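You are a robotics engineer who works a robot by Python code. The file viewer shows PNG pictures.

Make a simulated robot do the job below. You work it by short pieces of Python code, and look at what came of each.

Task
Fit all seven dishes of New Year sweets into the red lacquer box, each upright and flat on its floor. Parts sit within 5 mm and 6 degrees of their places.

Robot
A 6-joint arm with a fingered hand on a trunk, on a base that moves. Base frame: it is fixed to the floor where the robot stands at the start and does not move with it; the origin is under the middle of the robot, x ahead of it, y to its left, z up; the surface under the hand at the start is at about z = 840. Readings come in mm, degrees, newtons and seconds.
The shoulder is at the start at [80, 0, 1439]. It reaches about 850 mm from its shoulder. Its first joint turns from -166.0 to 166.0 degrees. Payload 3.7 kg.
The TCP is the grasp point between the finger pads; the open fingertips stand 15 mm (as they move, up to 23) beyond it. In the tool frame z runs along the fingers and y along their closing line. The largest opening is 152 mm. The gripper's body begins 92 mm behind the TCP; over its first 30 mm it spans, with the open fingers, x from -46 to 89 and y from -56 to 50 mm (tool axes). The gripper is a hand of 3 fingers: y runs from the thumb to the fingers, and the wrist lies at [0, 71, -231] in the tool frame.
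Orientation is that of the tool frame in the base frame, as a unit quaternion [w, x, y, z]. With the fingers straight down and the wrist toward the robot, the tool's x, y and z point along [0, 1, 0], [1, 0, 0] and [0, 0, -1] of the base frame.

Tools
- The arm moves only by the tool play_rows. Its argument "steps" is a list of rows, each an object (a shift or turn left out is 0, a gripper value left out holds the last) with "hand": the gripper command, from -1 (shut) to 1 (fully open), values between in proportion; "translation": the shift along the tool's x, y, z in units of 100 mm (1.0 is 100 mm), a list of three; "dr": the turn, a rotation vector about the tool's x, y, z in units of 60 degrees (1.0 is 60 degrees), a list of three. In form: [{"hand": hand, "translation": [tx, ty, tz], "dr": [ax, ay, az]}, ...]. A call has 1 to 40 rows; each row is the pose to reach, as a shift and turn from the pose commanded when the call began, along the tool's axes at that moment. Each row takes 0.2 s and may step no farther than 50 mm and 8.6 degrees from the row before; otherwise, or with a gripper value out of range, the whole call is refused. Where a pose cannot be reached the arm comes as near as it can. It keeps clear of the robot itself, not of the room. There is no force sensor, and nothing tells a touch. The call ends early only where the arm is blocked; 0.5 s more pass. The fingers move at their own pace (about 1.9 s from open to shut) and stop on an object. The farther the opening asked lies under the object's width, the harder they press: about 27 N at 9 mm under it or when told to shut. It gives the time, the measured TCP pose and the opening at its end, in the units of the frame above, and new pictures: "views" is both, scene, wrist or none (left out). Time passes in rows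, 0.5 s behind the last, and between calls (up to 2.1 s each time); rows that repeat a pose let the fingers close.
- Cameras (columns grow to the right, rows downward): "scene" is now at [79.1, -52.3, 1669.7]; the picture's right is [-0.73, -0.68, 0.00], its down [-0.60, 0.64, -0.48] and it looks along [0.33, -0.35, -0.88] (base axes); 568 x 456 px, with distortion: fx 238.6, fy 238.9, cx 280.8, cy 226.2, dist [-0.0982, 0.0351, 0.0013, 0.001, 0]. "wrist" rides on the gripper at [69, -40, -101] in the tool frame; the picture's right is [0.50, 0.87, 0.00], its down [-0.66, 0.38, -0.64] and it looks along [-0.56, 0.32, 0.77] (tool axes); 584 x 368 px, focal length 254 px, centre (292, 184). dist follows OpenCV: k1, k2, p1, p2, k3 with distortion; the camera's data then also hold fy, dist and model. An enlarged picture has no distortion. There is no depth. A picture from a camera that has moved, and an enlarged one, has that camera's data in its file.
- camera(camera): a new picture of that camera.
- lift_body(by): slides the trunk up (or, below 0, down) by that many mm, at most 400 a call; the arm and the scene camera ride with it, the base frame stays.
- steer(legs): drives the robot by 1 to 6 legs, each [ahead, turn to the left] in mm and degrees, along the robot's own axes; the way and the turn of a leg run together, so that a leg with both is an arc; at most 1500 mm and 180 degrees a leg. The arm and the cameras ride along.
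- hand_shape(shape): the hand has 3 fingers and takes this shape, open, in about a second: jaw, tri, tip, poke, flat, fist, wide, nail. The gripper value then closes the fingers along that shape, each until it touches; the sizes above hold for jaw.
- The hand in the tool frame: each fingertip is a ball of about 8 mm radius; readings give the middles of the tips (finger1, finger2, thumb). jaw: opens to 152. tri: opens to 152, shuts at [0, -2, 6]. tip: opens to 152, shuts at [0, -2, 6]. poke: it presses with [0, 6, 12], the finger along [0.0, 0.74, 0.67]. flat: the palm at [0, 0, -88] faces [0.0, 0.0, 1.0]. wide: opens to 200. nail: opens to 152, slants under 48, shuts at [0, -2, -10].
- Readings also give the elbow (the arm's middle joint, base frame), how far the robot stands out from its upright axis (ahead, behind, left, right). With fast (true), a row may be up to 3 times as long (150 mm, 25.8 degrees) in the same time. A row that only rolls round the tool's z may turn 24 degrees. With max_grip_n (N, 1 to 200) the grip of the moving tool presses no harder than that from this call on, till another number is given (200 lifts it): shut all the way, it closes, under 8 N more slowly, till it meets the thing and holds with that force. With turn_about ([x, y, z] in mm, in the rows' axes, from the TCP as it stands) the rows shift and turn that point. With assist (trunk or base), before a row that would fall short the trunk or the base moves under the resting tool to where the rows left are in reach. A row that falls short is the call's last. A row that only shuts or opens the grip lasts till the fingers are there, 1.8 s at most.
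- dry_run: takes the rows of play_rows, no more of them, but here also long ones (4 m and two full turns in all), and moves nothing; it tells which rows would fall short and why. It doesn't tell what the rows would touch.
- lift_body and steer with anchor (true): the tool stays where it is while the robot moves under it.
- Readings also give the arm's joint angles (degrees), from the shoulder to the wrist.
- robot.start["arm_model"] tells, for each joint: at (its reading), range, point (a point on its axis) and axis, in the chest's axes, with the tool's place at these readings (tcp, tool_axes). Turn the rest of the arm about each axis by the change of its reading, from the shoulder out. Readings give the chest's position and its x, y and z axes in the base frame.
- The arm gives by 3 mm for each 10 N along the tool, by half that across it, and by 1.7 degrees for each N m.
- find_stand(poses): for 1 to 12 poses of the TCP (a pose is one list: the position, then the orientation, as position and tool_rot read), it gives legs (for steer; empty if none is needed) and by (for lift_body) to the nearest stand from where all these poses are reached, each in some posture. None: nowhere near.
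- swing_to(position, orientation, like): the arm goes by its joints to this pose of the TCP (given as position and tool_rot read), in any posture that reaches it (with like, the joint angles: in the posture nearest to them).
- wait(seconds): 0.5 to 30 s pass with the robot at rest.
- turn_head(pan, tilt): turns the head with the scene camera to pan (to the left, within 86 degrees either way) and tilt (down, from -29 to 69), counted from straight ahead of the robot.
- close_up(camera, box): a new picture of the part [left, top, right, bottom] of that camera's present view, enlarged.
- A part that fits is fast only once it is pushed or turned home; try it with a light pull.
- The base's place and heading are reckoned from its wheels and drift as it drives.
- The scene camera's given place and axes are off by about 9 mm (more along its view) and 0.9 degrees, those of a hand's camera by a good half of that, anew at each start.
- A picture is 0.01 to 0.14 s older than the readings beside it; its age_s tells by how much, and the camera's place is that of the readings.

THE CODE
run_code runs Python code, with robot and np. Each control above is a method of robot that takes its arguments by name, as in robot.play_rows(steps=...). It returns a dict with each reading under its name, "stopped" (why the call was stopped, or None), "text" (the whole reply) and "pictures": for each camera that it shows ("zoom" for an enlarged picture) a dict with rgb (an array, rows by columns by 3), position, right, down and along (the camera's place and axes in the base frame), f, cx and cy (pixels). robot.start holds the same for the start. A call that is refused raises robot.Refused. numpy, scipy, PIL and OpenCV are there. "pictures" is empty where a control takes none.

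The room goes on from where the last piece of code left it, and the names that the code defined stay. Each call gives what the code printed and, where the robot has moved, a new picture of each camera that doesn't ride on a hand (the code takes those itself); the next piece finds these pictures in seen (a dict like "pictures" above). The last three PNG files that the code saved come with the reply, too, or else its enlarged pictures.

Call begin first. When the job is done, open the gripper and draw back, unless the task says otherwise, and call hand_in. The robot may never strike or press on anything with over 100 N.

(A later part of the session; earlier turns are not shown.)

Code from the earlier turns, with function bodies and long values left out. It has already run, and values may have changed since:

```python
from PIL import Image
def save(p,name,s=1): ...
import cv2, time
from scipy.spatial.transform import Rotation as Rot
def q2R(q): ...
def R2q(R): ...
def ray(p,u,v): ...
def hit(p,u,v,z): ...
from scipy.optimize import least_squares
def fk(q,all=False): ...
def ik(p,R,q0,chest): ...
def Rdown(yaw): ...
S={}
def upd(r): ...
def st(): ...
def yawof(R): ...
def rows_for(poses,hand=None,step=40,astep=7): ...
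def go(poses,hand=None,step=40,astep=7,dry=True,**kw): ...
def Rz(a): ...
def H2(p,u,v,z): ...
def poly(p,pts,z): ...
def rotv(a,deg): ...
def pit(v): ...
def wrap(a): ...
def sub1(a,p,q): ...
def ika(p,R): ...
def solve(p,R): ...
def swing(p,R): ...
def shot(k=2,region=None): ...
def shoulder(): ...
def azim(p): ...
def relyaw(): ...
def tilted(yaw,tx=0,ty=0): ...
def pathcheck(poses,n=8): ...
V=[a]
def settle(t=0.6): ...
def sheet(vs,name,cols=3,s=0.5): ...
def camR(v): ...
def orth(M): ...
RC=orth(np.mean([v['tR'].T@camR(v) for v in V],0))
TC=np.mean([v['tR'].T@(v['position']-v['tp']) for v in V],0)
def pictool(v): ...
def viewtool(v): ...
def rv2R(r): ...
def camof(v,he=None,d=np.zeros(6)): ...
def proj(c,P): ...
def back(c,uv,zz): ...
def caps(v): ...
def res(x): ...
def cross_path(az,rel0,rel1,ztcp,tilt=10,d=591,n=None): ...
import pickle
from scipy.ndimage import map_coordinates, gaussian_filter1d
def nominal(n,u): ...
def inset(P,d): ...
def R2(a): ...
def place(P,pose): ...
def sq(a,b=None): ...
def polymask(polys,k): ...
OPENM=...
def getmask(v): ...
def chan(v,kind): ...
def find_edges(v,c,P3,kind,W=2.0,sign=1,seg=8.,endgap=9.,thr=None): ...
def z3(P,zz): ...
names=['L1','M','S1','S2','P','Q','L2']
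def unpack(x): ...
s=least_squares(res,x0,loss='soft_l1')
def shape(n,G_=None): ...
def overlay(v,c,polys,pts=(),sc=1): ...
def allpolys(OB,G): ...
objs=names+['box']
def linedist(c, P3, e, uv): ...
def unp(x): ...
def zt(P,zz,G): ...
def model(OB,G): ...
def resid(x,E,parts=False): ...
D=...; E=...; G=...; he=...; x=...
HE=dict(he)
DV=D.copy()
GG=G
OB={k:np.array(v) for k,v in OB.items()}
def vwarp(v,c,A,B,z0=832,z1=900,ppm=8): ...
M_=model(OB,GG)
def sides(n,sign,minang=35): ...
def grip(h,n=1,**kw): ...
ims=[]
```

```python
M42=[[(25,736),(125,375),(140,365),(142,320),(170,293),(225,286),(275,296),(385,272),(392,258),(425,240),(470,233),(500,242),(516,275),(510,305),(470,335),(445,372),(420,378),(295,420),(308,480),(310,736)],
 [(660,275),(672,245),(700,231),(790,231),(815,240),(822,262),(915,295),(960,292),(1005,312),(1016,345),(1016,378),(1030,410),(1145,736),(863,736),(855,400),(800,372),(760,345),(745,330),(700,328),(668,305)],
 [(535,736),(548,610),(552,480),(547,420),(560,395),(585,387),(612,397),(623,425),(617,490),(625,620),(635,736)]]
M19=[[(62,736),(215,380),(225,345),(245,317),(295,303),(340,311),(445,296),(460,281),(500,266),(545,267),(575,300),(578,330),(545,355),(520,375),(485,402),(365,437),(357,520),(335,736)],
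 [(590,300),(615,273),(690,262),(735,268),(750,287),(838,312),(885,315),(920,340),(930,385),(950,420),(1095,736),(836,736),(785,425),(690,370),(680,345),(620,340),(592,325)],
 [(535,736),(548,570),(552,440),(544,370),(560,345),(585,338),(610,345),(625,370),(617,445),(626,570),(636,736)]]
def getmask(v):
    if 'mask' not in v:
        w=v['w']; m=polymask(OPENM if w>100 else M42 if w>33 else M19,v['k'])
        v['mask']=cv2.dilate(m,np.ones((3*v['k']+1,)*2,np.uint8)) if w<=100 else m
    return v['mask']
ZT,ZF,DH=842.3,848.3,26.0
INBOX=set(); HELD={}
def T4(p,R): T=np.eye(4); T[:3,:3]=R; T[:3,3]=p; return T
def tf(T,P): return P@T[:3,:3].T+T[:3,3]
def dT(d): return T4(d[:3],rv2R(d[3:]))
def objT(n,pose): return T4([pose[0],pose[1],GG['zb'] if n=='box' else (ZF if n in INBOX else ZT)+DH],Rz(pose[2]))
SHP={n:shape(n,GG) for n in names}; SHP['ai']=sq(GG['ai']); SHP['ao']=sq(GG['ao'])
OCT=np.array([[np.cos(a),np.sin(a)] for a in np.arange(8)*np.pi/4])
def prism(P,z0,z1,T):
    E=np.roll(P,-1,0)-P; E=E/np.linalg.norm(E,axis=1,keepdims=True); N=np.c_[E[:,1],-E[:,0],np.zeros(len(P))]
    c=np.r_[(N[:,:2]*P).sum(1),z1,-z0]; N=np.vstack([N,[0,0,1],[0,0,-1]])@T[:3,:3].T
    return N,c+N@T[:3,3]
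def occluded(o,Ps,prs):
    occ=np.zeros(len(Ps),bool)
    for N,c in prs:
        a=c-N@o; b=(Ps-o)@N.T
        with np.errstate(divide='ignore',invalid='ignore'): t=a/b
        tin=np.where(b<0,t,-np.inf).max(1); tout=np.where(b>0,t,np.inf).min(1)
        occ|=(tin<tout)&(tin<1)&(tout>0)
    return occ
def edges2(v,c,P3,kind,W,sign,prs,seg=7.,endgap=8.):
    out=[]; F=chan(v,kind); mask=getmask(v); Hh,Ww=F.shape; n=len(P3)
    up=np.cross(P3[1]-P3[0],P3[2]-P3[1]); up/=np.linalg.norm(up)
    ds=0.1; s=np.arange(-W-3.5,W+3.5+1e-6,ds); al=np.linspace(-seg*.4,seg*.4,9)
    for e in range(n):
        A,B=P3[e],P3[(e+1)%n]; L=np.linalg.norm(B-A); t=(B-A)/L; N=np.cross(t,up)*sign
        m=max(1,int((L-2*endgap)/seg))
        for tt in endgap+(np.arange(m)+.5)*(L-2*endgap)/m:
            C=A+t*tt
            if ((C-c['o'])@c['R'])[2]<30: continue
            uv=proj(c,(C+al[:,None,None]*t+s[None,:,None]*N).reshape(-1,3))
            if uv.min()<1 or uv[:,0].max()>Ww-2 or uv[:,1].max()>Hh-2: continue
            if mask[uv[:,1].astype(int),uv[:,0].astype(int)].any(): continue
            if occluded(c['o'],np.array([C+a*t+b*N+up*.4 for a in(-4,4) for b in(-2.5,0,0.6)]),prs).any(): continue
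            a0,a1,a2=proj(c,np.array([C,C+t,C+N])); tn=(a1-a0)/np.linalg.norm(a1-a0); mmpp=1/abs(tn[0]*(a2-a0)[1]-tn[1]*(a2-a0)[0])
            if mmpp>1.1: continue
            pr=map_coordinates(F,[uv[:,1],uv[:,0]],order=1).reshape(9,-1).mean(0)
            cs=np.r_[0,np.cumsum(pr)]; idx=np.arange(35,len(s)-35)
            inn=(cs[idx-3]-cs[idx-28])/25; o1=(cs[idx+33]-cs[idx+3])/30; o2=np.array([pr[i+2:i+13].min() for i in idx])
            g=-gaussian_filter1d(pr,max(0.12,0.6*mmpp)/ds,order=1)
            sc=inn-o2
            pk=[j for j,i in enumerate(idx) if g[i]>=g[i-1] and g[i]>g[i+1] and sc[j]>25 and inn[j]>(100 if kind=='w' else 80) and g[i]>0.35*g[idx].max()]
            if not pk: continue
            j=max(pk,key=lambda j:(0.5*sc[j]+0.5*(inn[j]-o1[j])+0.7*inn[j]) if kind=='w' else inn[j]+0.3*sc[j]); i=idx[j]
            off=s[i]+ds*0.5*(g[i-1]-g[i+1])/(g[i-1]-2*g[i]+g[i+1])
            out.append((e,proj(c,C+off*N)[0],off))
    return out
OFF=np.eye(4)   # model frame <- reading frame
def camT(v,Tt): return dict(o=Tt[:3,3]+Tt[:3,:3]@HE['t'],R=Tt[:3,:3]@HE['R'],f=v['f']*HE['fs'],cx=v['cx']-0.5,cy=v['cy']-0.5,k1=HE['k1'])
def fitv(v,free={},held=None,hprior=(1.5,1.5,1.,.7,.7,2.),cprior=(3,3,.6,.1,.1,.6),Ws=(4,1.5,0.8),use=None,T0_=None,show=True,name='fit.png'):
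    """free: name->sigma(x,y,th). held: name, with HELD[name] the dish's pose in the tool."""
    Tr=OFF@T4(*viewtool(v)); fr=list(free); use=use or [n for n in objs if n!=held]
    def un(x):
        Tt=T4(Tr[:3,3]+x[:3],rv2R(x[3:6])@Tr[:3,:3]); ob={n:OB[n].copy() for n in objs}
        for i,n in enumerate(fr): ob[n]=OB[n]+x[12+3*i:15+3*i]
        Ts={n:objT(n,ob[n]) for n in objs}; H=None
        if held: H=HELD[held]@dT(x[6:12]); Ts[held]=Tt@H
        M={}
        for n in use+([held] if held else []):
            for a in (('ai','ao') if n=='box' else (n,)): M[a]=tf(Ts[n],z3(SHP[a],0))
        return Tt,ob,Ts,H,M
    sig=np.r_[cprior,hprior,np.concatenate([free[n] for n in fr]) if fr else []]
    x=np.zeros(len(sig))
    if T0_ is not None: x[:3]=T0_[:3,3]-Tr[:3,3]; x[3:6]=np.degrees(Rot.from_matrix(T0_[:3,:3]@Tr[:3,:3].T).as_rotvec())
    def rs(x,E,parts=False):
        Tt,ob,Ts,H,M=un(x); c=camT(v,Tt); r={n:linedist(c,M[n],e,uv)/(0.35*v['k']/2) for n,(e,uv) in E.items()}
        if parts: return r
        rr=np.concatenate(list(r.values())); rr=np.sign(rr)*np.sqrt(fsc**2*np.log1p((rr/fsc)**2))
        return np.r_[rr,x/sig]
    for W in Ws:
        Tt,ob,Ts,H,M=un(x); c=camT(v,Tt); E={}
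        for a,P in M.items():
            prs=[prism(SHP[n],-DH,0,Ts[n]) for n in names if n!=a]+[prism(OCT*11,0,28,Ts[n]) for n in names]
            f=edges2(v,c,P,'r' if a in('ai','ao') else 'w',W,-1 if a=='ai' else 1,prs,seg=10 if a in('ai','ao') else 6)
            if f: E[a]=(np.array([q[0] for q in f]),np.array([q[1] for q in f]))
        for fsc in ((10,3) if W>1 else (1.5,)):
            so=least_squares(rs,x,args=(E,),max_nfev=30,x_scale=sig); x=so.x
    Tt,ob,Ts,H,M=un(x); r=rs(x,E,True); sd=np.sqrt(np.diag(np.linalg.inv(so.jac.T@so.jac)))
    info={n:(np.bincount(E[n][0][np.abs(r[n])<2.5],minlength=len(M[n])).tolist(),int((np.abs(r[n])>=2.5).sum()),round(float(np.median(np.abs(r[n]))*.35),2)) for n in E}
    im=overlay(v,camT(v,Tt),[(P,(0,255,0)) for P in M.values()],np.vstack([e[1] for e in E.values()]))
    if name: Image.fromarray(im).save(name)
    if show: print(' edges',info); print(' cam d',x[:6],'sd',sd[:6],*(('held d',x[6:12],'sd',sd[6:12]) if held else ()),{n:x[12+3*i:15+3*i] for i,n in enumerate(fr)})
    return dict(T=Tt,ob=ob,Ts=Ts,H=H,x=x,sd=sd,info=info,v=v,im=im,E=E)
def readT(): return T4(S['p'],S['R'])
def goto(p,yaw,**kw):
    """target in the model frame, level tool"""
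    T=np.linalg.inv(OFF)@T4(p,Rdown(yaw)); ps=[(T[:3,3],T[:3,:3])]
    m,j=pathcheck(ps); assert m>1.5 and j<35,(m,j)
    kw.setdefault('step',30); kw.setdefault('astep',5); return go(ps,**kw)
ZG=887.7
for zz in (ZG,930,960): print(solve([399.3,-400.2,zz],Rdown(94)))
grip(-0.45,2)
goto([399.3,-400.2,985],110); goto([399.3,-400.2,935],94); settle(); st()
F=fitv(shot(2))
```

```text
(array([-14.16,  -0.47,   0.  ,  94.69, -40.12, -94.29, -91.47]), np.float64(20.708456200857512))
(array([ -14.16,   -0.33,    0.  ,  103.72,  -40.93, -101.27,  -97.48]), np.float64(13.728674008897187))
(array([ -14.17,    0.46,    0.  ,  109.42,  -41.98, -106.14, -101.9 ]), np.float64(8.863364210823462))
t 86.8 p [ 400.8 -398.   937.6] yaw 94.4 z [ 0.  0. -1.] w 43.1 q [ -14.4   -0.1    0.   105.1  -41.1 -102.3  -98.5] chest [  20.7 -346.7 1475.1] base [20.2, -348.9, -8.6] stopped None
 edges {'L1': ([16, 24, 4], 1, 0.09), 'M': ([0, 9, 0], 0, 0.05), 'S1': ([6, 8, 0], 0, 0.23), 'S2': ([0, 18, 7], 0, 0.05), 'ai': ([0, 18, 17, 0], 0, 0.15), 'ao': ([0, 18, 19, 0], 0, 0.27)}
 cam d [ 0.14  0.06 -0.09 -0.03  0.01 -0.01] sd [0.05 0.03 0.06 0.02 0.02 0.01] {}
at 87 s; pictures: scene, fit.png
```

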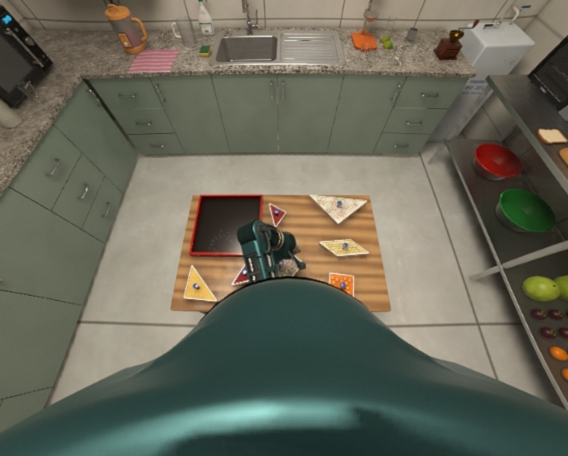

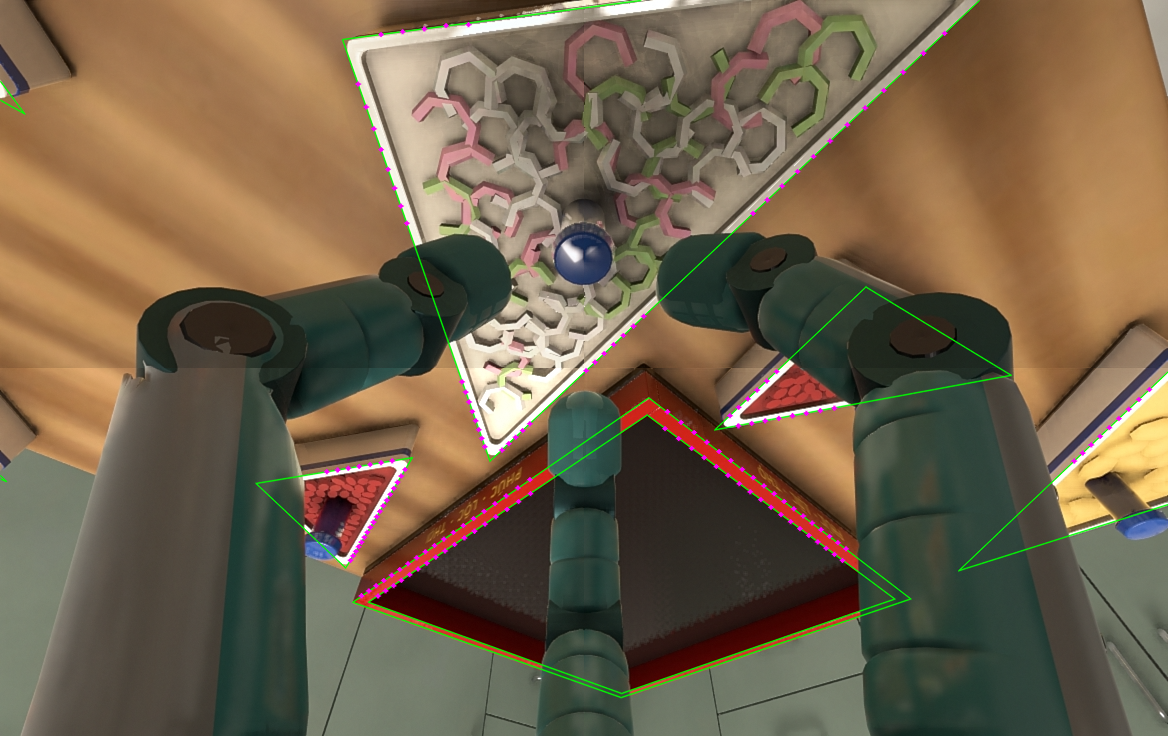

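```python
def relmove(D,step=10,astep=3,hold=1,hand=None,**kw):
    t=D[:3,3]; rv=np.degrees(Rot.from_matrix(D[:3,:3]).as_rotvec())
    n=max(1,int(np.ceil(max(np.linalg.norm(t)/step,np.linalg.norm(rv)/astep))))
    rows=[{'translation':[float(a) for a in t*min(k,n)/n/100],'dr':[float(a) for a in rv*min(k,n)/n/60]} for k in range(1,n+1+hold)]
    if hand is not None:
        for r in rows: r['hand']=float(hand)
    if n>2:
        d=robot.dry_run(steps=rows)
        if 'would fall short' in d['text']: print(d['text']); raise RuntimeError('short')
    r=upd(robot.play_rows(steps=rows,**kw))
    if r['stopped']: print('STOPPED',r['stopped'])
    return r
def perr(T,Tg): return np.r_[T[:3,3]-Tg[:3,3],np.degrees(Rot.from_matrix(T[:3,:3]@Tg[:3,:3].T).as_rotvec())]
def servo(F,Tg,**kw): return relmove(np.linalg.inv(F['T'])@Tg,**kw)
def wmove(d,**kw):
    # shift in the world frame
    return relmove(T4(S['R'].T@np.array(d,float),np.eye(3)),**kw)
Tg=T4([*OB['L1'][:2],935],Rdown(94)); print('err',perr(F['T'],Tg))
for i in range(3):
    servo(F,Tg); F=fitv(shot(2),show=False); print('err',perr(F['T'],Tg))
for d in ([1,0,0],[1,0,0],[-1,0,0],[-1,0,0],[0,1,0],[0,-1,0],[0,0,-10],[0,0,-10],[0,0,10]):
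    T_=F['T']; wmove(d); F=fitv(shot(2),show=False); print(d,perr(F['T'],T_),F['x'][:6])
```

```text
err [ 1.25  1.78  2.17 -0.   -0.12  0.39]
err [-0.13  0.88 -0.02 -0.   -0.1  -0.09]
err [ 0.48 -0.85 -0.22  0.1   0.4  -0.11]
err [-0.41  0.19 -0.28 -0.01 -0.06 -0.09]
[1, 0, 0] [ 0.1   0.03 -0.99  0.03 -0.04 -0.01] [-0.01  0.13 -0.54  0.03  0.02 -0.01]
[1, 0, 0] [ 1.66  0.81 -0.18  0.01  0.01  0.01] [ 0.13  0.75  0.47  0.04 -0.01  0.04]
[-1, 0, 0] [-0.85 -0.47  0.63 -0.   -0.   -0.02] [-0.24 -0.41 -0.33  0.07  0.08 -0.01]
[-1, 0, 0] [-0.99  0.24 -0.06 -0.01 -0.02  0.01] [ 0.46 -0.34 -0.5   0.02 -0.   -0.04]
[0, 1, 0] [-0.84  0.16  0.93  0.01  0.01 -0.01] [-0.12  0.06  0.36  0.06  0.04 -0.01]
[0, -1, 0] [ 0.89 -0.14 -0.05 -0.    0.02  0.01] [-0.41 -0.49  0.68 -0.01  0.04 -0.04]
[0, 0, -10] [  0.14  -0.59 -10.44   0.02  -0.    -0.01] [-0.54 -0.01 -0.2   0.03  0.04  0.03]
[0, 0, -10] [ -0.81  -0.04 -10.67   0.04   0.07   0.02] [ 0.56 -0.61 -0.29  0.08  0.09  0.02]
[0, 0, 10] [ 0.45 -0.15 10.69 -0.07 -0.13 -0.01] [-0.66 -0.01  0.45  0.03  0.07 -0.03]
at 94 s; pictures: scene, fit.png
```

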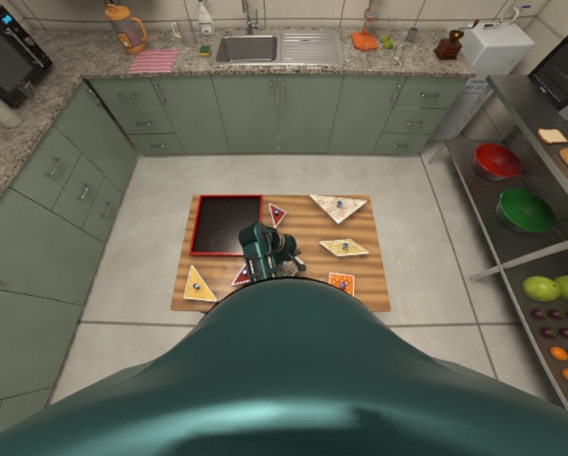

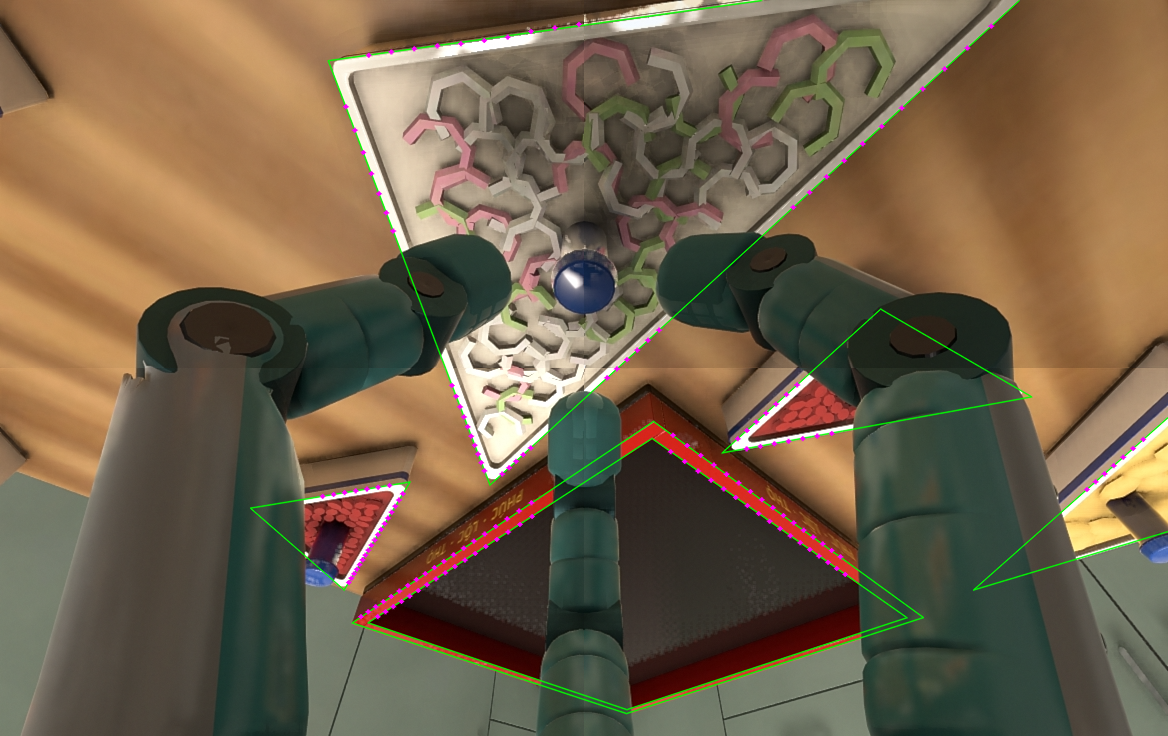

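```python
KF=dict(C=None,var=1e6)
def kf_reset(): KF['C']=None; KF['var']=1e6
def kf_meas(T):
    if KF['C'] is None: KF['C']=T.copy(); KF['var']=1.; return
    K=KF['var']/(KF['var']+1); e=perr(T,KF['C']); C=KF['C']
    KF['C']=T4(C[:3,3]+K*e[:3],rv2R(max(K,0.7)*e[3:])@C[:3,:3]); KF['var']*=1-K
def kmove(Tg,**kw):
    D=np.linalg.inv(KF['C'])@Tg; r=relmove(D,**kw); KF['C']=Tg.copy(); KF['var']+=0.1+(np.linalg.norm(D[:3,3])/25)**2; return r
def look(**kw):
    kw.setdefault('show',False); F=fitv(shot(2),**kw); kf_meas(F['T']); return F
kf_reset(); kf_meas(F['T'])
for zz in (905,893,ZG):
    Tg=T4([*OB['L1'][:2],zz],Rdown(94)); kmove(Tg,step=6); F=look(); print(zz,perr(F['T'],Tg))
print(F['info'])
```

```text
905 [ 1.22  0.42  0.93  0.04 -0.09 -0.12]
893 [-0.34 -0.13 -0.79  0.04 -0.05 -0.07]
887.7 [ 0.04 -0.07  0.09  0.08 -0.04 -0.08]
{'L1': ([19, 23, 8], 5, 0.06), 'M': ([0, 5, 0], 0, 0.23), 'S1': ([7, 5, 2], 0, 0.37), 'S2': ([0, 18, 4], 0, 0.26), 'ai': ([0, 14, 18, 0], 0, 0.2), 'ao': ([0, 13, 20, 0], 0, 0.32)}
at 96 s; pictures: scene, fit.png
```

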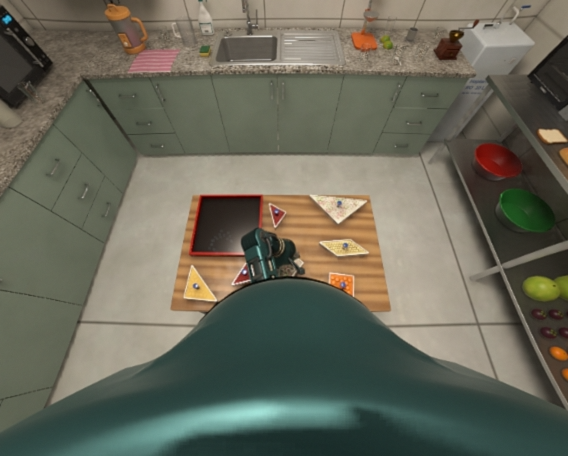

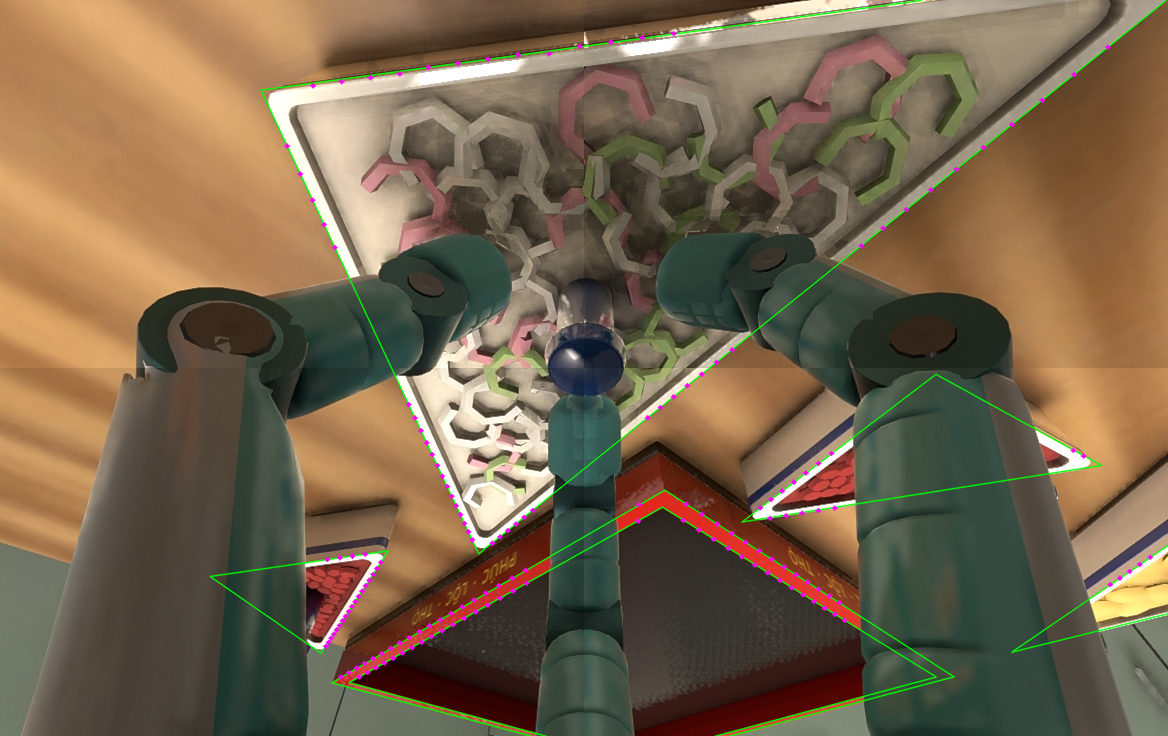

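```python
def heldrep(F,n):
    Ts=F['Ts'][n]; print(' dish',n,'pos',Ts[:3,3],'yaw %.2f'%np.degrees(np.arctan2(Ts[1,0],Ts[0,0])),'tilt(deg) x,y',np.degrees(Ts[:2,2]),'in tool',F['H'][:3,3],np.degrees(F['H'][:2,2]),'w',S['w'])
HELD['L1']=np.linalg.inv(F['T'])@objT('L1',OB['L1'])
grip(-1,4,max_grip_n=20); print(S['w'],S['tips'].tolist())
F=look(held='L1',show=True,name='a.png'); heldrep(F,'L1'); HELD['L1']=F['H']
kmove(T4([*OB['L1'][:2],ZG+10],Rdown(94)),step=3)
F=look(held='L1',show=True,name='b.png'); heldrep(F,'L1'); HELD['L1']=F['H']
```

```text
13.0 [[11.5, 6.4, 5.8], [-11.7, 6.1, 5.4], [-0.7, -12.3, 5.3]]
 edges {'M': ([0, 11, 0], 0, 0.09), 'S1': ([2, 6, 12], 0, 0.13), 'S2': ([0, 4, 0], 0, 0.05), 'ai': ([0, 9, 17, 0], 0, 0.16), 'ao': ([0, 8, 17, 0], 0, 0.26), 'L1': ([18, 22, 7], 7, 0.06)}
 cam d [ 0.11 -0.52  0.4   0.07  0.03  0.09] sd [0.12 0.11 0.14 0.03 0.04 0.04] held d [ 0.16  0.97  0.9   0.23  0.11 -0.51] sd [0.2  0.21 0.08 0.14 0.41 0.11] {}
 dish L1 pos [ 400.25 -400.72  868.95] yaw -94.78 tilt(deg) x,y [-0.27 -0.09] in tool [-0.88 -0.25 18.59] [0.19 0.  ] w 13.0
 edges {'M': ([0, 12, 0], 0, 0.07), 'S1': ([3, 6, 11], 0, 0.1), 'S2': ([0, 6, 1], 0, 0.04), 'ai': ([0, 9, 17, 0], 0, 0.17), 'ao': ([0, 9, 17, 0], 0, 0.25), 'L1': ([6, 4, 3], 13, 0.94)}
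 cam d [ 0.05 -0.8  -0.05  0.01  0.07  0.12] sd [0.12 0.1  0.15 0.03 0.04 0.04] held d [ 0.38 -0.14 -2.68  0.04 -0.68 -3.4 ] sd [0.25 0.3  0.18 0.18 0.56 0.14] {}
 dish L1 pos [ 399.15 -401.02  875.49] yaw -98.21 tilt(deg) x,y [-0.19  0.61] in tool [-0.7  -0.6  21.27] [0.11 0.69] w 12.3
at 101 s; pictures: scene, a.png, b.png
```

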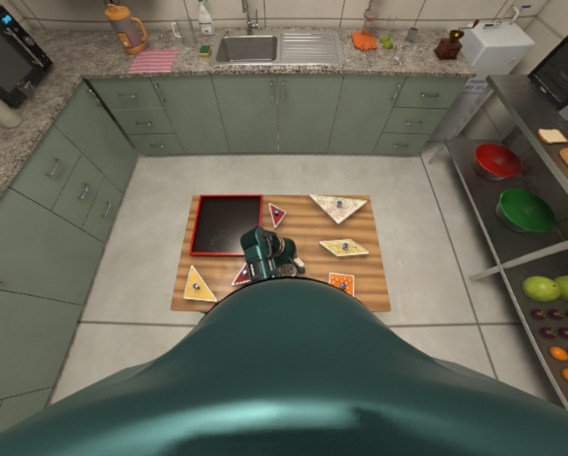

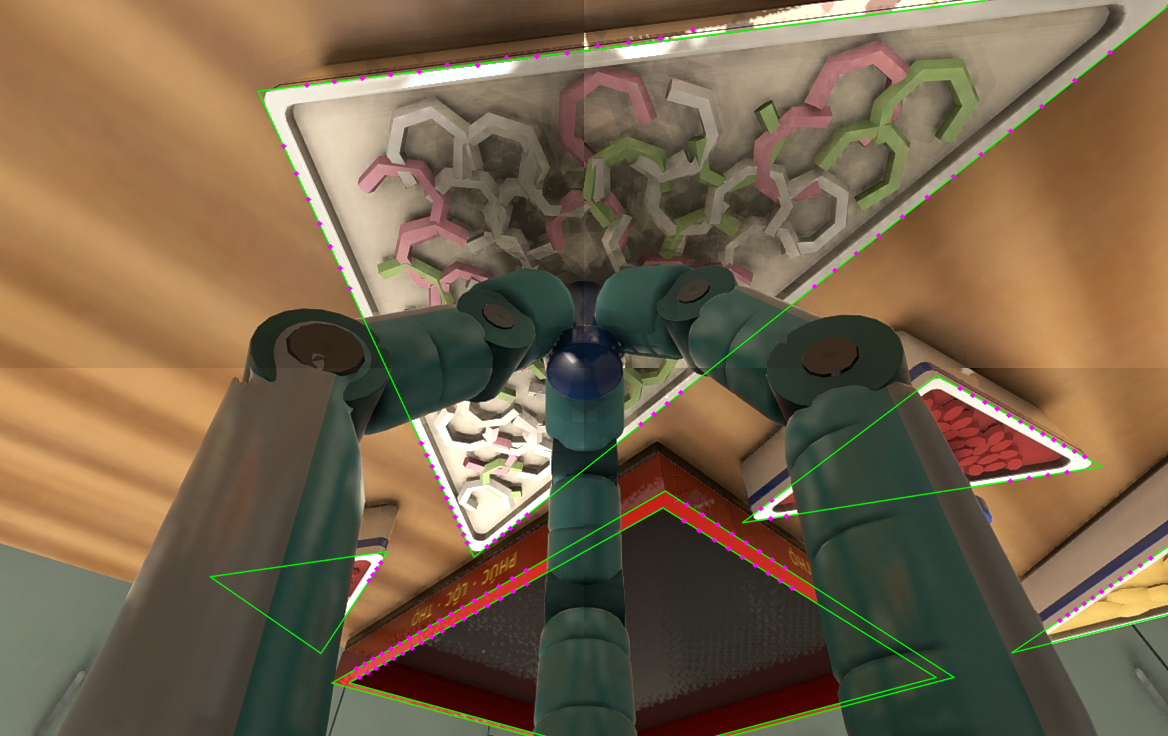

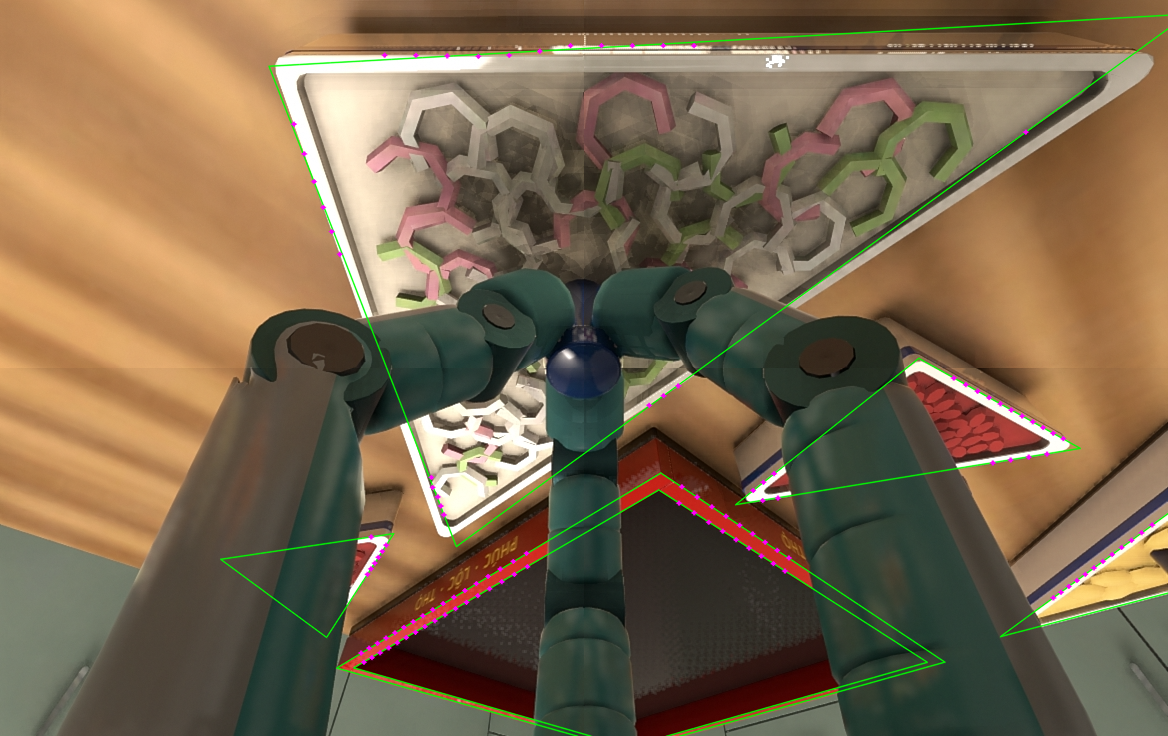

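```python
def refit(v,n,yaws=(0,-3,3,-6,6,-9,9),**kw):
    H0=HELD[n].copy(); best=None
    kw.setdefault('hprior',(2,2,2,3,3,4))
    for a in yaws:
        HELD[n]=H0@T4(np.zeros(3),Rz(a)); F=fitv(v,held=n,show=False,name=None,**kw); sc=sum(F['info'][n][0])-F['info'][n][1] if n in F['info'] else -99
        if best is None or sc>best[0]: best=(sc,F)
    HELD[n]=best[1]['H']; return best[1]
def hyaw(F): H=F['H']; return np.degrees(np.arctan2(H[1,0],H[0,0]))
F=refit(F['v'],'L1',yaws=(0,-3,-6)); print(F['info']['L1'],F['sd'][6:12]); heldrep(F,'L1'); Image.fromarray(F['im']).save('a.png')
for i in range(3):
    settle(2); F=refit(shot(2),'L1',yaws=(0,-3,3)); print(F['info']['L1'],S['tips'].tolist()); heldrep(F,'L1')
Image.fromarray(F['im']).save('b.png')
```

```text
([18, 25, 13], 14, 0.06) [0.09 0.15 0.1  0.07 0.25 0.05]
 dish L1 pos [ 399.91 -401.03  876.69] yaw -100.94 tilt(deg) x,y [0.49 1.64] in tool [-1.45 -0.65 20.07] [-0.64  1.66] w 12.3
([18, 25, 14], 13, 0.06) [[10.3, 5.7, 4.7], [-11.5, 7.1, 4.8], [-0.7, -12.3, 5.3]]
 dish L1 pos [ 400.19 -401.04  876.62] yaw -100.89 tilt(deg) x,y [0.5  1.52] in tool [-1.52 -0.73 20.16] [-0.68  1.55] w 12.3
([18, 25, 14], 13, 0.04) [[10.3, 5.7, 4.7], [-12.3, 6.7, 5.7], [-0.7, -12.3, 5.3]]
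 dish L1 pos [ 400.34 -401.16  876.5 ] yaw -100.92 tilt(deg) x,y [0.38 1.73] in tool [-1.66 -0.88 20.27] [-0.57  1.78] w 12.2
([18, 25, 15], 12, 0.05) [[10.3, 5.7, 4.7], [-12.3, 6.7, 5.7], [-0.7, -12.3, 5.3]]
 dish L1 pos [ 400.22 -401.17  876.61] yaw -100.95 tilt(deg) x,y [0.36 2.14] in tool [-1.54 -0.84 20.19] [-0.58  2.18] w 12.4
at 107 s; pictures: scene, a.png, b.png
```

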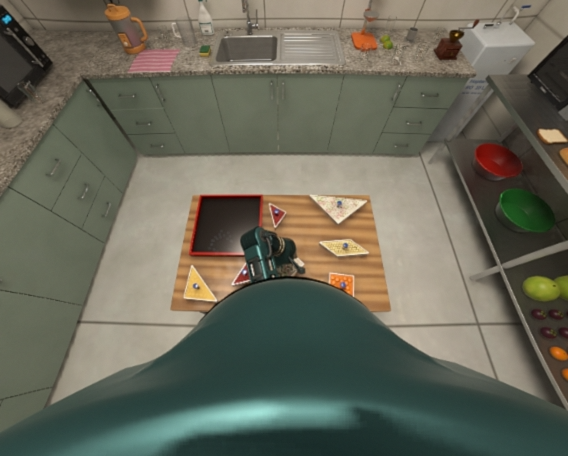

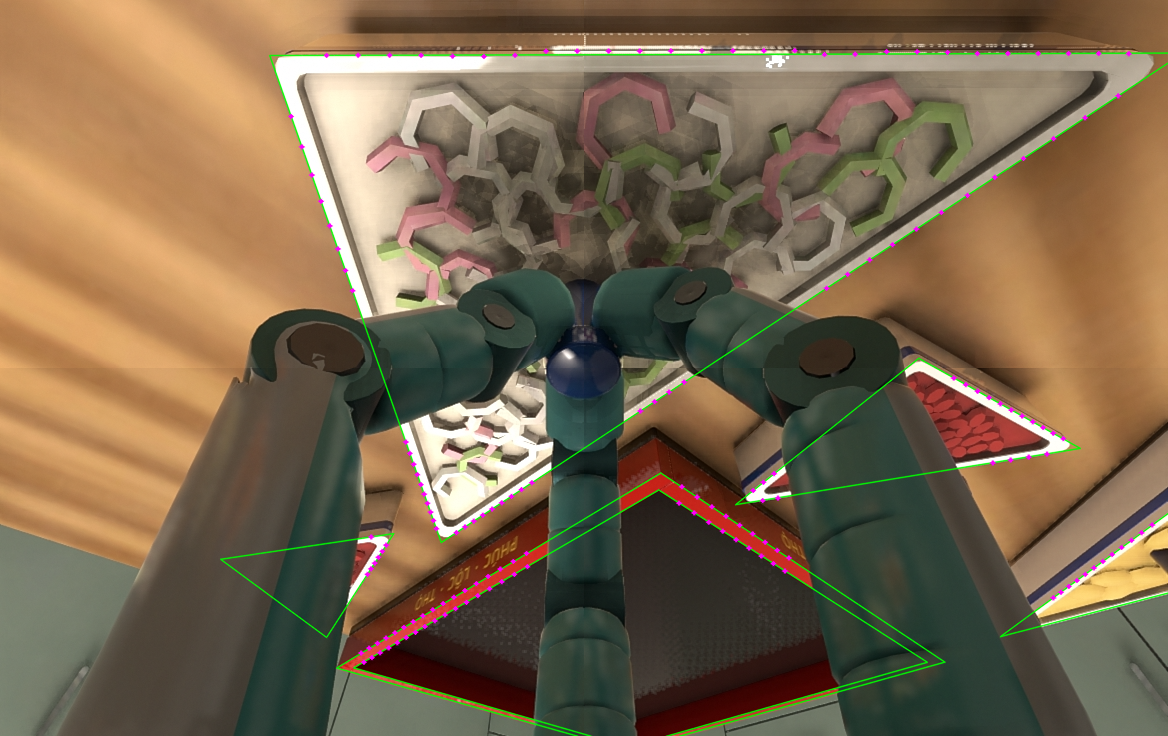

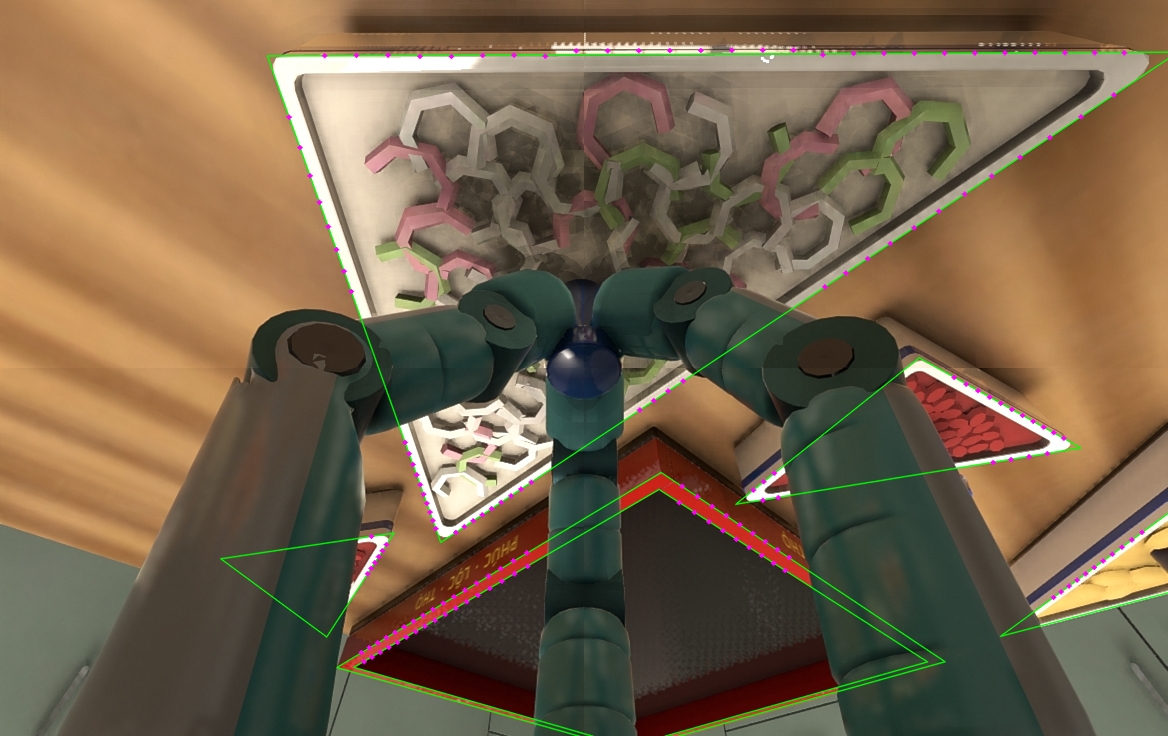

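```python
goto([399.3,-400.2,955],94,step=10)
cp_=cross_path(0,100,-95,1000,tilt=13,d=600,n=49)
print(min(solve(p,R)[1] for p,R in cp_),cp_[0][0],cp_[-1][0])
ps=[(np.array([470,-405,985.]),Rdown(97)),cp_[0]]; print(pathcheck(ps))
go(ps,step=15,astep=3); settle()
F=refit(shot(2),'L1',yaws=(0,-3,3)); print(F['info'],S['tips'].tolist()); heldrep(F,'L1'); Image.fromarray(F['im']).save('a.png')
```

```text
4.2335695560574464 [ 660.44 -428.09 1000.41] [ 654.54 -287.99 1000.42]
(np.float64(9.412481457334536), np.float64(17.13585343590085))
{'S2': ([0, 1, 0], 0, 0.13), 'ai': ([0, 0, 1, 16], 0, 0.06), 'ao': ([0, 0, 0, 18], 0, 0.04), 'L1': ([18, 24, 24], 3, 0.08)} [[10.3, 5.7, 4.7], [-11.8, 6.9, 4.8], [-0.7, -12.3, 5.3]]
 dish L1 pos [ 659.96 -428.98  980.9 ] yaw -94.86 tilt(deg) x,y [-0.51  1.91] in tool [-1.55 -0.68 20.35] [-0.03  1.6 ] w 11.3
at 114 s; pictures: scene, a.png
```

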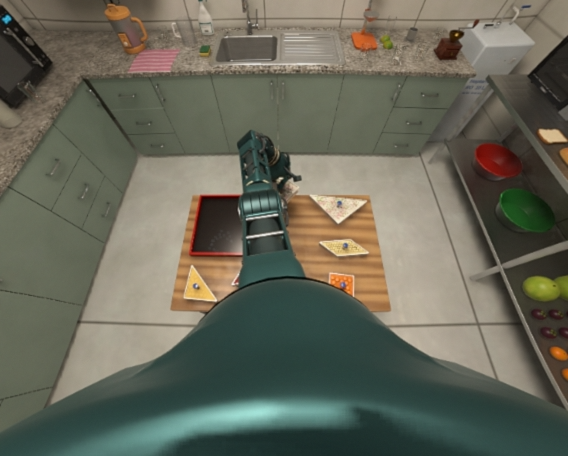

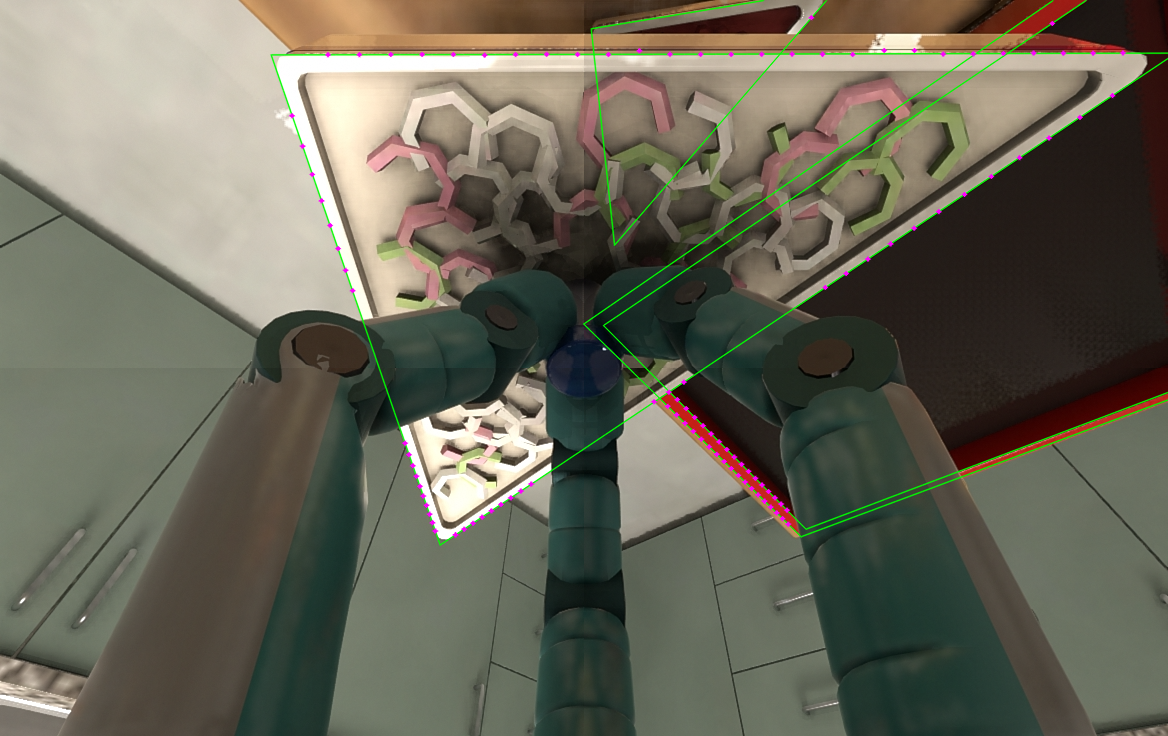

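```python
def ease(n): t=np.linspace(0,1,n+1)[1:]; return 3*t**2-2*t**3
for a_,b_ in ((1,17),(17,33),(33,49)):
    go(cp_[a_:b_],astep=2.6); settle()
    F=refit(shot(2),'L1',yaws=(0,-3,3)); print(F['info']['L1']); heldrep(F,'L1')
    assert S['w']>9 and sum(F['info']['L1'][0])>25
Image.fromarray(F['im']).save('a.png'); st()
```

```text
([18, 24, 20], 7, 0.09)
 dish L1 pos [ 634.79 -402.1   973.59] yaw -159.23 tilt(deg) x,y [-8.55 -0.23] in tool [-2.13 -1.5  20.74] [-0.43  0.5 ] w 12.3
([18, 24, 27], 0, 0.06)
 dish L1 pos [ 633.65 -323.47  972.59] yaw 134.46 tilt(deg) x,y [-7.63 -1.28] in tool [-0.93 -0.51 19.88] [0.37 2.87] w 12.3
([18, 24, 27], 0, 0.03)
 dish L1 pos [ 654.17 -287.35  981.15] yaw 69.88 tilt(deg) x,y [-0.22 -1.98] in tool [-0.91 -0.47 19.94] [0.21 2.27] w 12.3
t 136.5 p [ 655.6 -288.2 1001.3] yaw -95.2 z [ 0. -0. -1.] w 12.3 q [ -8.6  51.5   0.   33.5  39.9 -82.5  90.6] chest [  21.6 -346.1 1474.8] base [20.2, -348.9, -8.6] stopped None
at 136 s; pictures: scene, a.png
```

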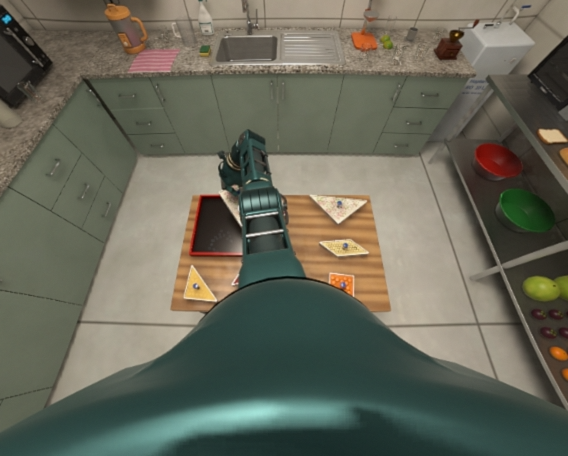

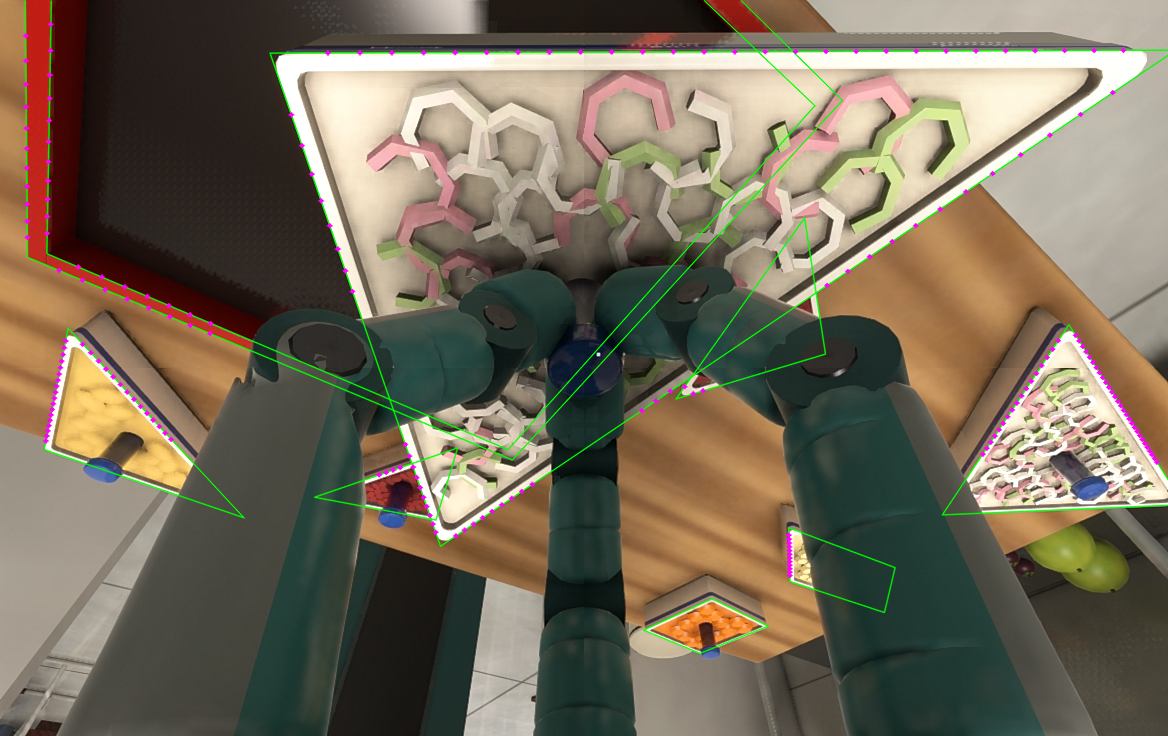

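```python
from scipy.optimize import linprog, minimize
UB=GG['ai']/2
NOM={n:np.array([a*UB,b*UB,t]) for n,(a,b,t) in dict(L1=(0,-4/3,90),L2=(4/3,0,180),M=(-4/3,4/3,135),S1=(1,5/3,270),Q=(0,1,45),S2=(-2/3,0,0),P=(-1.5,-.5,90)).items()}
RR=2.0
CORE={n:inset(SHP[n],RR) for n in names}
def pdist(A,B):
    best=-1e9
    for P,Q in((A,B),(B,A)):
        E=np.roll(P,-1,0)-P; E/=np.linalg.norm(E,axis=1,keepdims=True); N=np.c_[E[:,1],-E[:,0]]
        best=max(best,((Q@N.T).min(0)-(N*P).sum(1)).max())
    if best<=0: return best
    d=1e9
    for P,Q in((A,B),(B,A)):
        for i in range(len(P)):
            a,b=P[i],P[(i+1)%len(P)]; t=np.clip((Q-a)@(b-a)/((b-a)@(b-a)),0,1); d=min(d,np.linalg.norm(Q-a-t[:,None]*(b-a),axis=1).min())
    return d
def gaps(n,pose,others):
    A=place(CORE[n],pose); g={'+x':GG['ai']-A[:,0].max()-RR,'-x':GG['ai']+A[:,0].min()-RR,'+y':GG['ai']-A[:,1].max()-RR,'-y':GG['ai']+A[:,1].min()-RR}
    for m,pm in others.items():
        if m!=n: g[m]=pdist(A,place(CORE[m],pm))-2*RR
    return g
def near(g,lim=6): return {k:round(float(v),2) for k,v in g.items() if v<lim}
for n in NOM: print(n,near(gaps(n,NOM[n],NOM)))
ORDER=['L1','L2','S1','P','M','Q','S2']
def plan_layout(fixed={},lim=2.0,gmin=0.6):
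    todo=[n for n in ORDER if n not in fixed]; k=len(todo)
    def un(x):
        fin=dict(fixed); ins={}
        for i,n in enumerate(todo): fin[n]=NOM[n]+[*x[2*i:2*i+2],0]; ins[n]=NOM[n]+[*x[2*k+2*i:2*k+2*i+2],0]
        return fin,ins
    def con(x):
        fin,ins=un(x); c=[]
        for i,n in enumerate(todo):
            prev={m:fin[m] for m in list(fixed)+todo[:i]}
            c+=[g-gmin for g in gaps(n,fin[n],prev).values()]+[g-x[4*k+i] for g in gaps(n,ins[n],prev).values()]
            c+=[lim**2-x[2*i]**2-x[2*i+1]**2, x[4*k+i]-x[-1]]
        return np.array(c)
    so=minimize(lambda x:-x[-1]-0.1*x[4*k:5*k].sum()+0.01*(x[:2*k]**2).sum()+0.001*(x[2*k:4*k]**2).sum(),np.zeros(5*k+1),constraints={'type':'ineq','fun':con},bounds=[(-7,7)]*(4*k)+[(0,3.5)]*(k+1),method='SLSQP',options=dict(maxiter=80))
    fin,ins=un(so.x)
    for i,n in enumerate(todo): print(n,'final',fin[n]-NOM[n],'insert',ins[n]-NOM[n],'clear %.2f'%so.x[4*k+i],near(gaps(n,fin[n],fin),4))
    return fin,ins
FIN,INS=plan_layout()
```

```text
L1 {'+x': 4.6, '-x': 4.6, '-y': 0.59, 'L2': 1.54, 'Q': 3.8, 'S2': 1.54, 'P': 1.66}
L2 {'+x': 0.45, '+y': 4.27, '-y': 4.27, 'L1': 1.54, 'S1': 1.37, 'Q': 1.38, 'S2': 3.64}
M {'-x': 0.63, '+y': 0.63, 'Q': 1.13, 'S2': 4.8, 'P': 1.28}
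S1 {'+x': 4.32, '+y': 0.54, 'L2': 1.37, 'Q': 1.35}
Q {'+y': 1.78, 'L1': 3.8, 'L2': 1.38, 'M': 1.13, 'S1': 1.35, 'S2': 1.38, 'P': 5.23}
S2 {'L1': 1.54, 'L2': 3.64, 'M': 4.8, 'Q': 1.38, 'P': 1.21}
P {'-x': 0.64, '-y': 4.63, 'L1': 1.66, 'M': 1.28, 'Q': 5.23, 'S2': 1.21}
L1 final [0.46 0.01 0.  ] insert [-0.    2.91  0.  ] clear 3.50 {'-y': 0.6, 'L2': 0.6, 'P': 0.6, 'S2': 1.85}
L2 final [-0.15 -0.7   0.  ] insert [-1.43  2.39  0.  ] clear 1.88 {'+x': 0.6, '-y': 3.57, 'L1': 0.6, 'S1': 1.48, 'Q': 1.77, 'S2': 3.52}
S1 final [ 0.34 -0.06  0.  ] insert [-5.42 -2.96  0.  ] clear 3.50 {'+x': 3.98, '+y': 0.6, 'L2': 1.48, 'Q': 0.6}
P final [-0.04 -1.98  0.  ] insert [2.86 5.02 0.  ] clear 3.50 {'-x': 0.6, '-y': 2.65, 'L1': 0.6, 'M': 2.7, 'S2': 1.25}
M final [-0.03  0.03  0.  ] insert [ 0.84 -0.84  0.  ] clear 1.47 {'-x': 0.6, '+y': 0.6, 'P': 2.7, 'Q': 1.18}
Q final [0.67 0.67 0.  ] insert [-0.02 -0.43  0.  ] clear 1.47 {'+y': 1.12, 'L2': 1.77, 'S1': 0.6, 'M': 1.18, 'S2': 2.32}
S2 final [-0. -0.  0.] insert [0.49 0.33 0.  ] clear 1.74 {'L1': 1.85, 'L2': 3.52, 'P': 1.25, 'Q': 2.32}
at 136 s; pictures: none, as the robot has not moved
```

```python
def boxT(pose,h,box=None):
    b=OB['box'] if box is None else box
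    xy=b[:2]+R2(b[2])@np.array(pose[:2]); return T4([*xy,ZF+DH+h],Rz(b[2]+pose[2]))
def inbox(T,box=None):
    b=OB['box'] if box is None else box
    return np.r_[R2(-b[2])@(T[:2,3]-b[:2]),np.degrees(np.arctan2(T[1,0],T[0,0]))-b[2]]
def placed(): return {n:inbox(objT(n,OB[n])) for n in INBOX}
def gotoT(T,**kw):
    T=np.linalg.inv(OFF)@T; ps=[(T[:3,3],T[:3,:3])]; m,j=pathcheck(ps); assert m>1.5 and j<35,(m,j)
    kw.setdefault('step',15); kw.setdefault('astep',2.6); return go(ps,**kw)
def status(F,n,tgt):
    T=F['Ts'][n]; b=F['ob']['box']; pt=inbox(T,b); Tb=T@T4([0,0,-DH],np.eye(3)); pb=inbox(Tb,b)
    zs=tf(Tb,z3(SHP[n],0))[:,2]-ZF; e=pt-tgt; e[2]=wrap(e[2])
    oth={m:inbox(objT(m,F['ob'][m]),b) for m in INBOX}
    print(f' {n}: top err',e,'bottom err',(pb-tgt)[:2],'h',zs.round(1),'tilt',np.degrees(T[:2,2]).round(1),'hz %.1f'%F['H'][2,3],'gaps',near(gaps(n,pb,oth)),'| n',F['info'].get(n),'sd',F['sd'][[0,1,5]])
    return e,zs
n='L1'
gotoT(boxT(INS[n],105)@np.linalg.inv(HELD[n])); upd(robot.lift_body(by=-45))
gotoT(boxT(INS[n],32)@np.linalg.inv(HELD[n]),step=8); settle(); kf_reset()
F=refit(shot(2),n,yaws=(0,)); kf_meas(F['T']); print(F['info'],F['x'][:6]); status(F,n,INS[n]); Image.fromarray(F['im']).save('a.png'); st()
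```

```text
{'M': ([0, 2, 0], 0, 0.19), 'S1': ([2, 0, 0], 0, 0.53), 'S2': ([6, 7, 3], 0, 0.07), 'P': ([0, 2, 12, 0], 0, 0.03), 'L2': ([0, 0, 15], 0, 0.03), 'ai': ([0, 1, 0, 0], 4, 1.23), 'ao': ([0, 6, 0, 0], 0, 0.24), 'L1': ([18, 24, 27], 0, 0.04)} [ 0.35  0.86  0.78  0.03  0.08 -0.07]
 L1: top err [-0.01  1.47  0.17] bottom err [-0.04  1.37] h [31.  31.6 31.3] tilt [0.1 0.2] hz 20.0 gaps {'+x': 4.52, '-x': 4.68, '-y': 4.52} | n ([18, 24, 27], 0, 0.04) sd [0.08 0.09 0.02]
t 141.2 p [ 597.8 -295.9  925.1] yaw -84.5 z [ 0.01 -0.04 -1.  ] w 12.3 q [ -8.6  38.6   0.   53.   37.8 -94.4  86.5] chest [  21.  -346.4 1432.6] base [20.2, -348.9, -8.6] stopped None
at 141 s; pictures: scene, a.png
```

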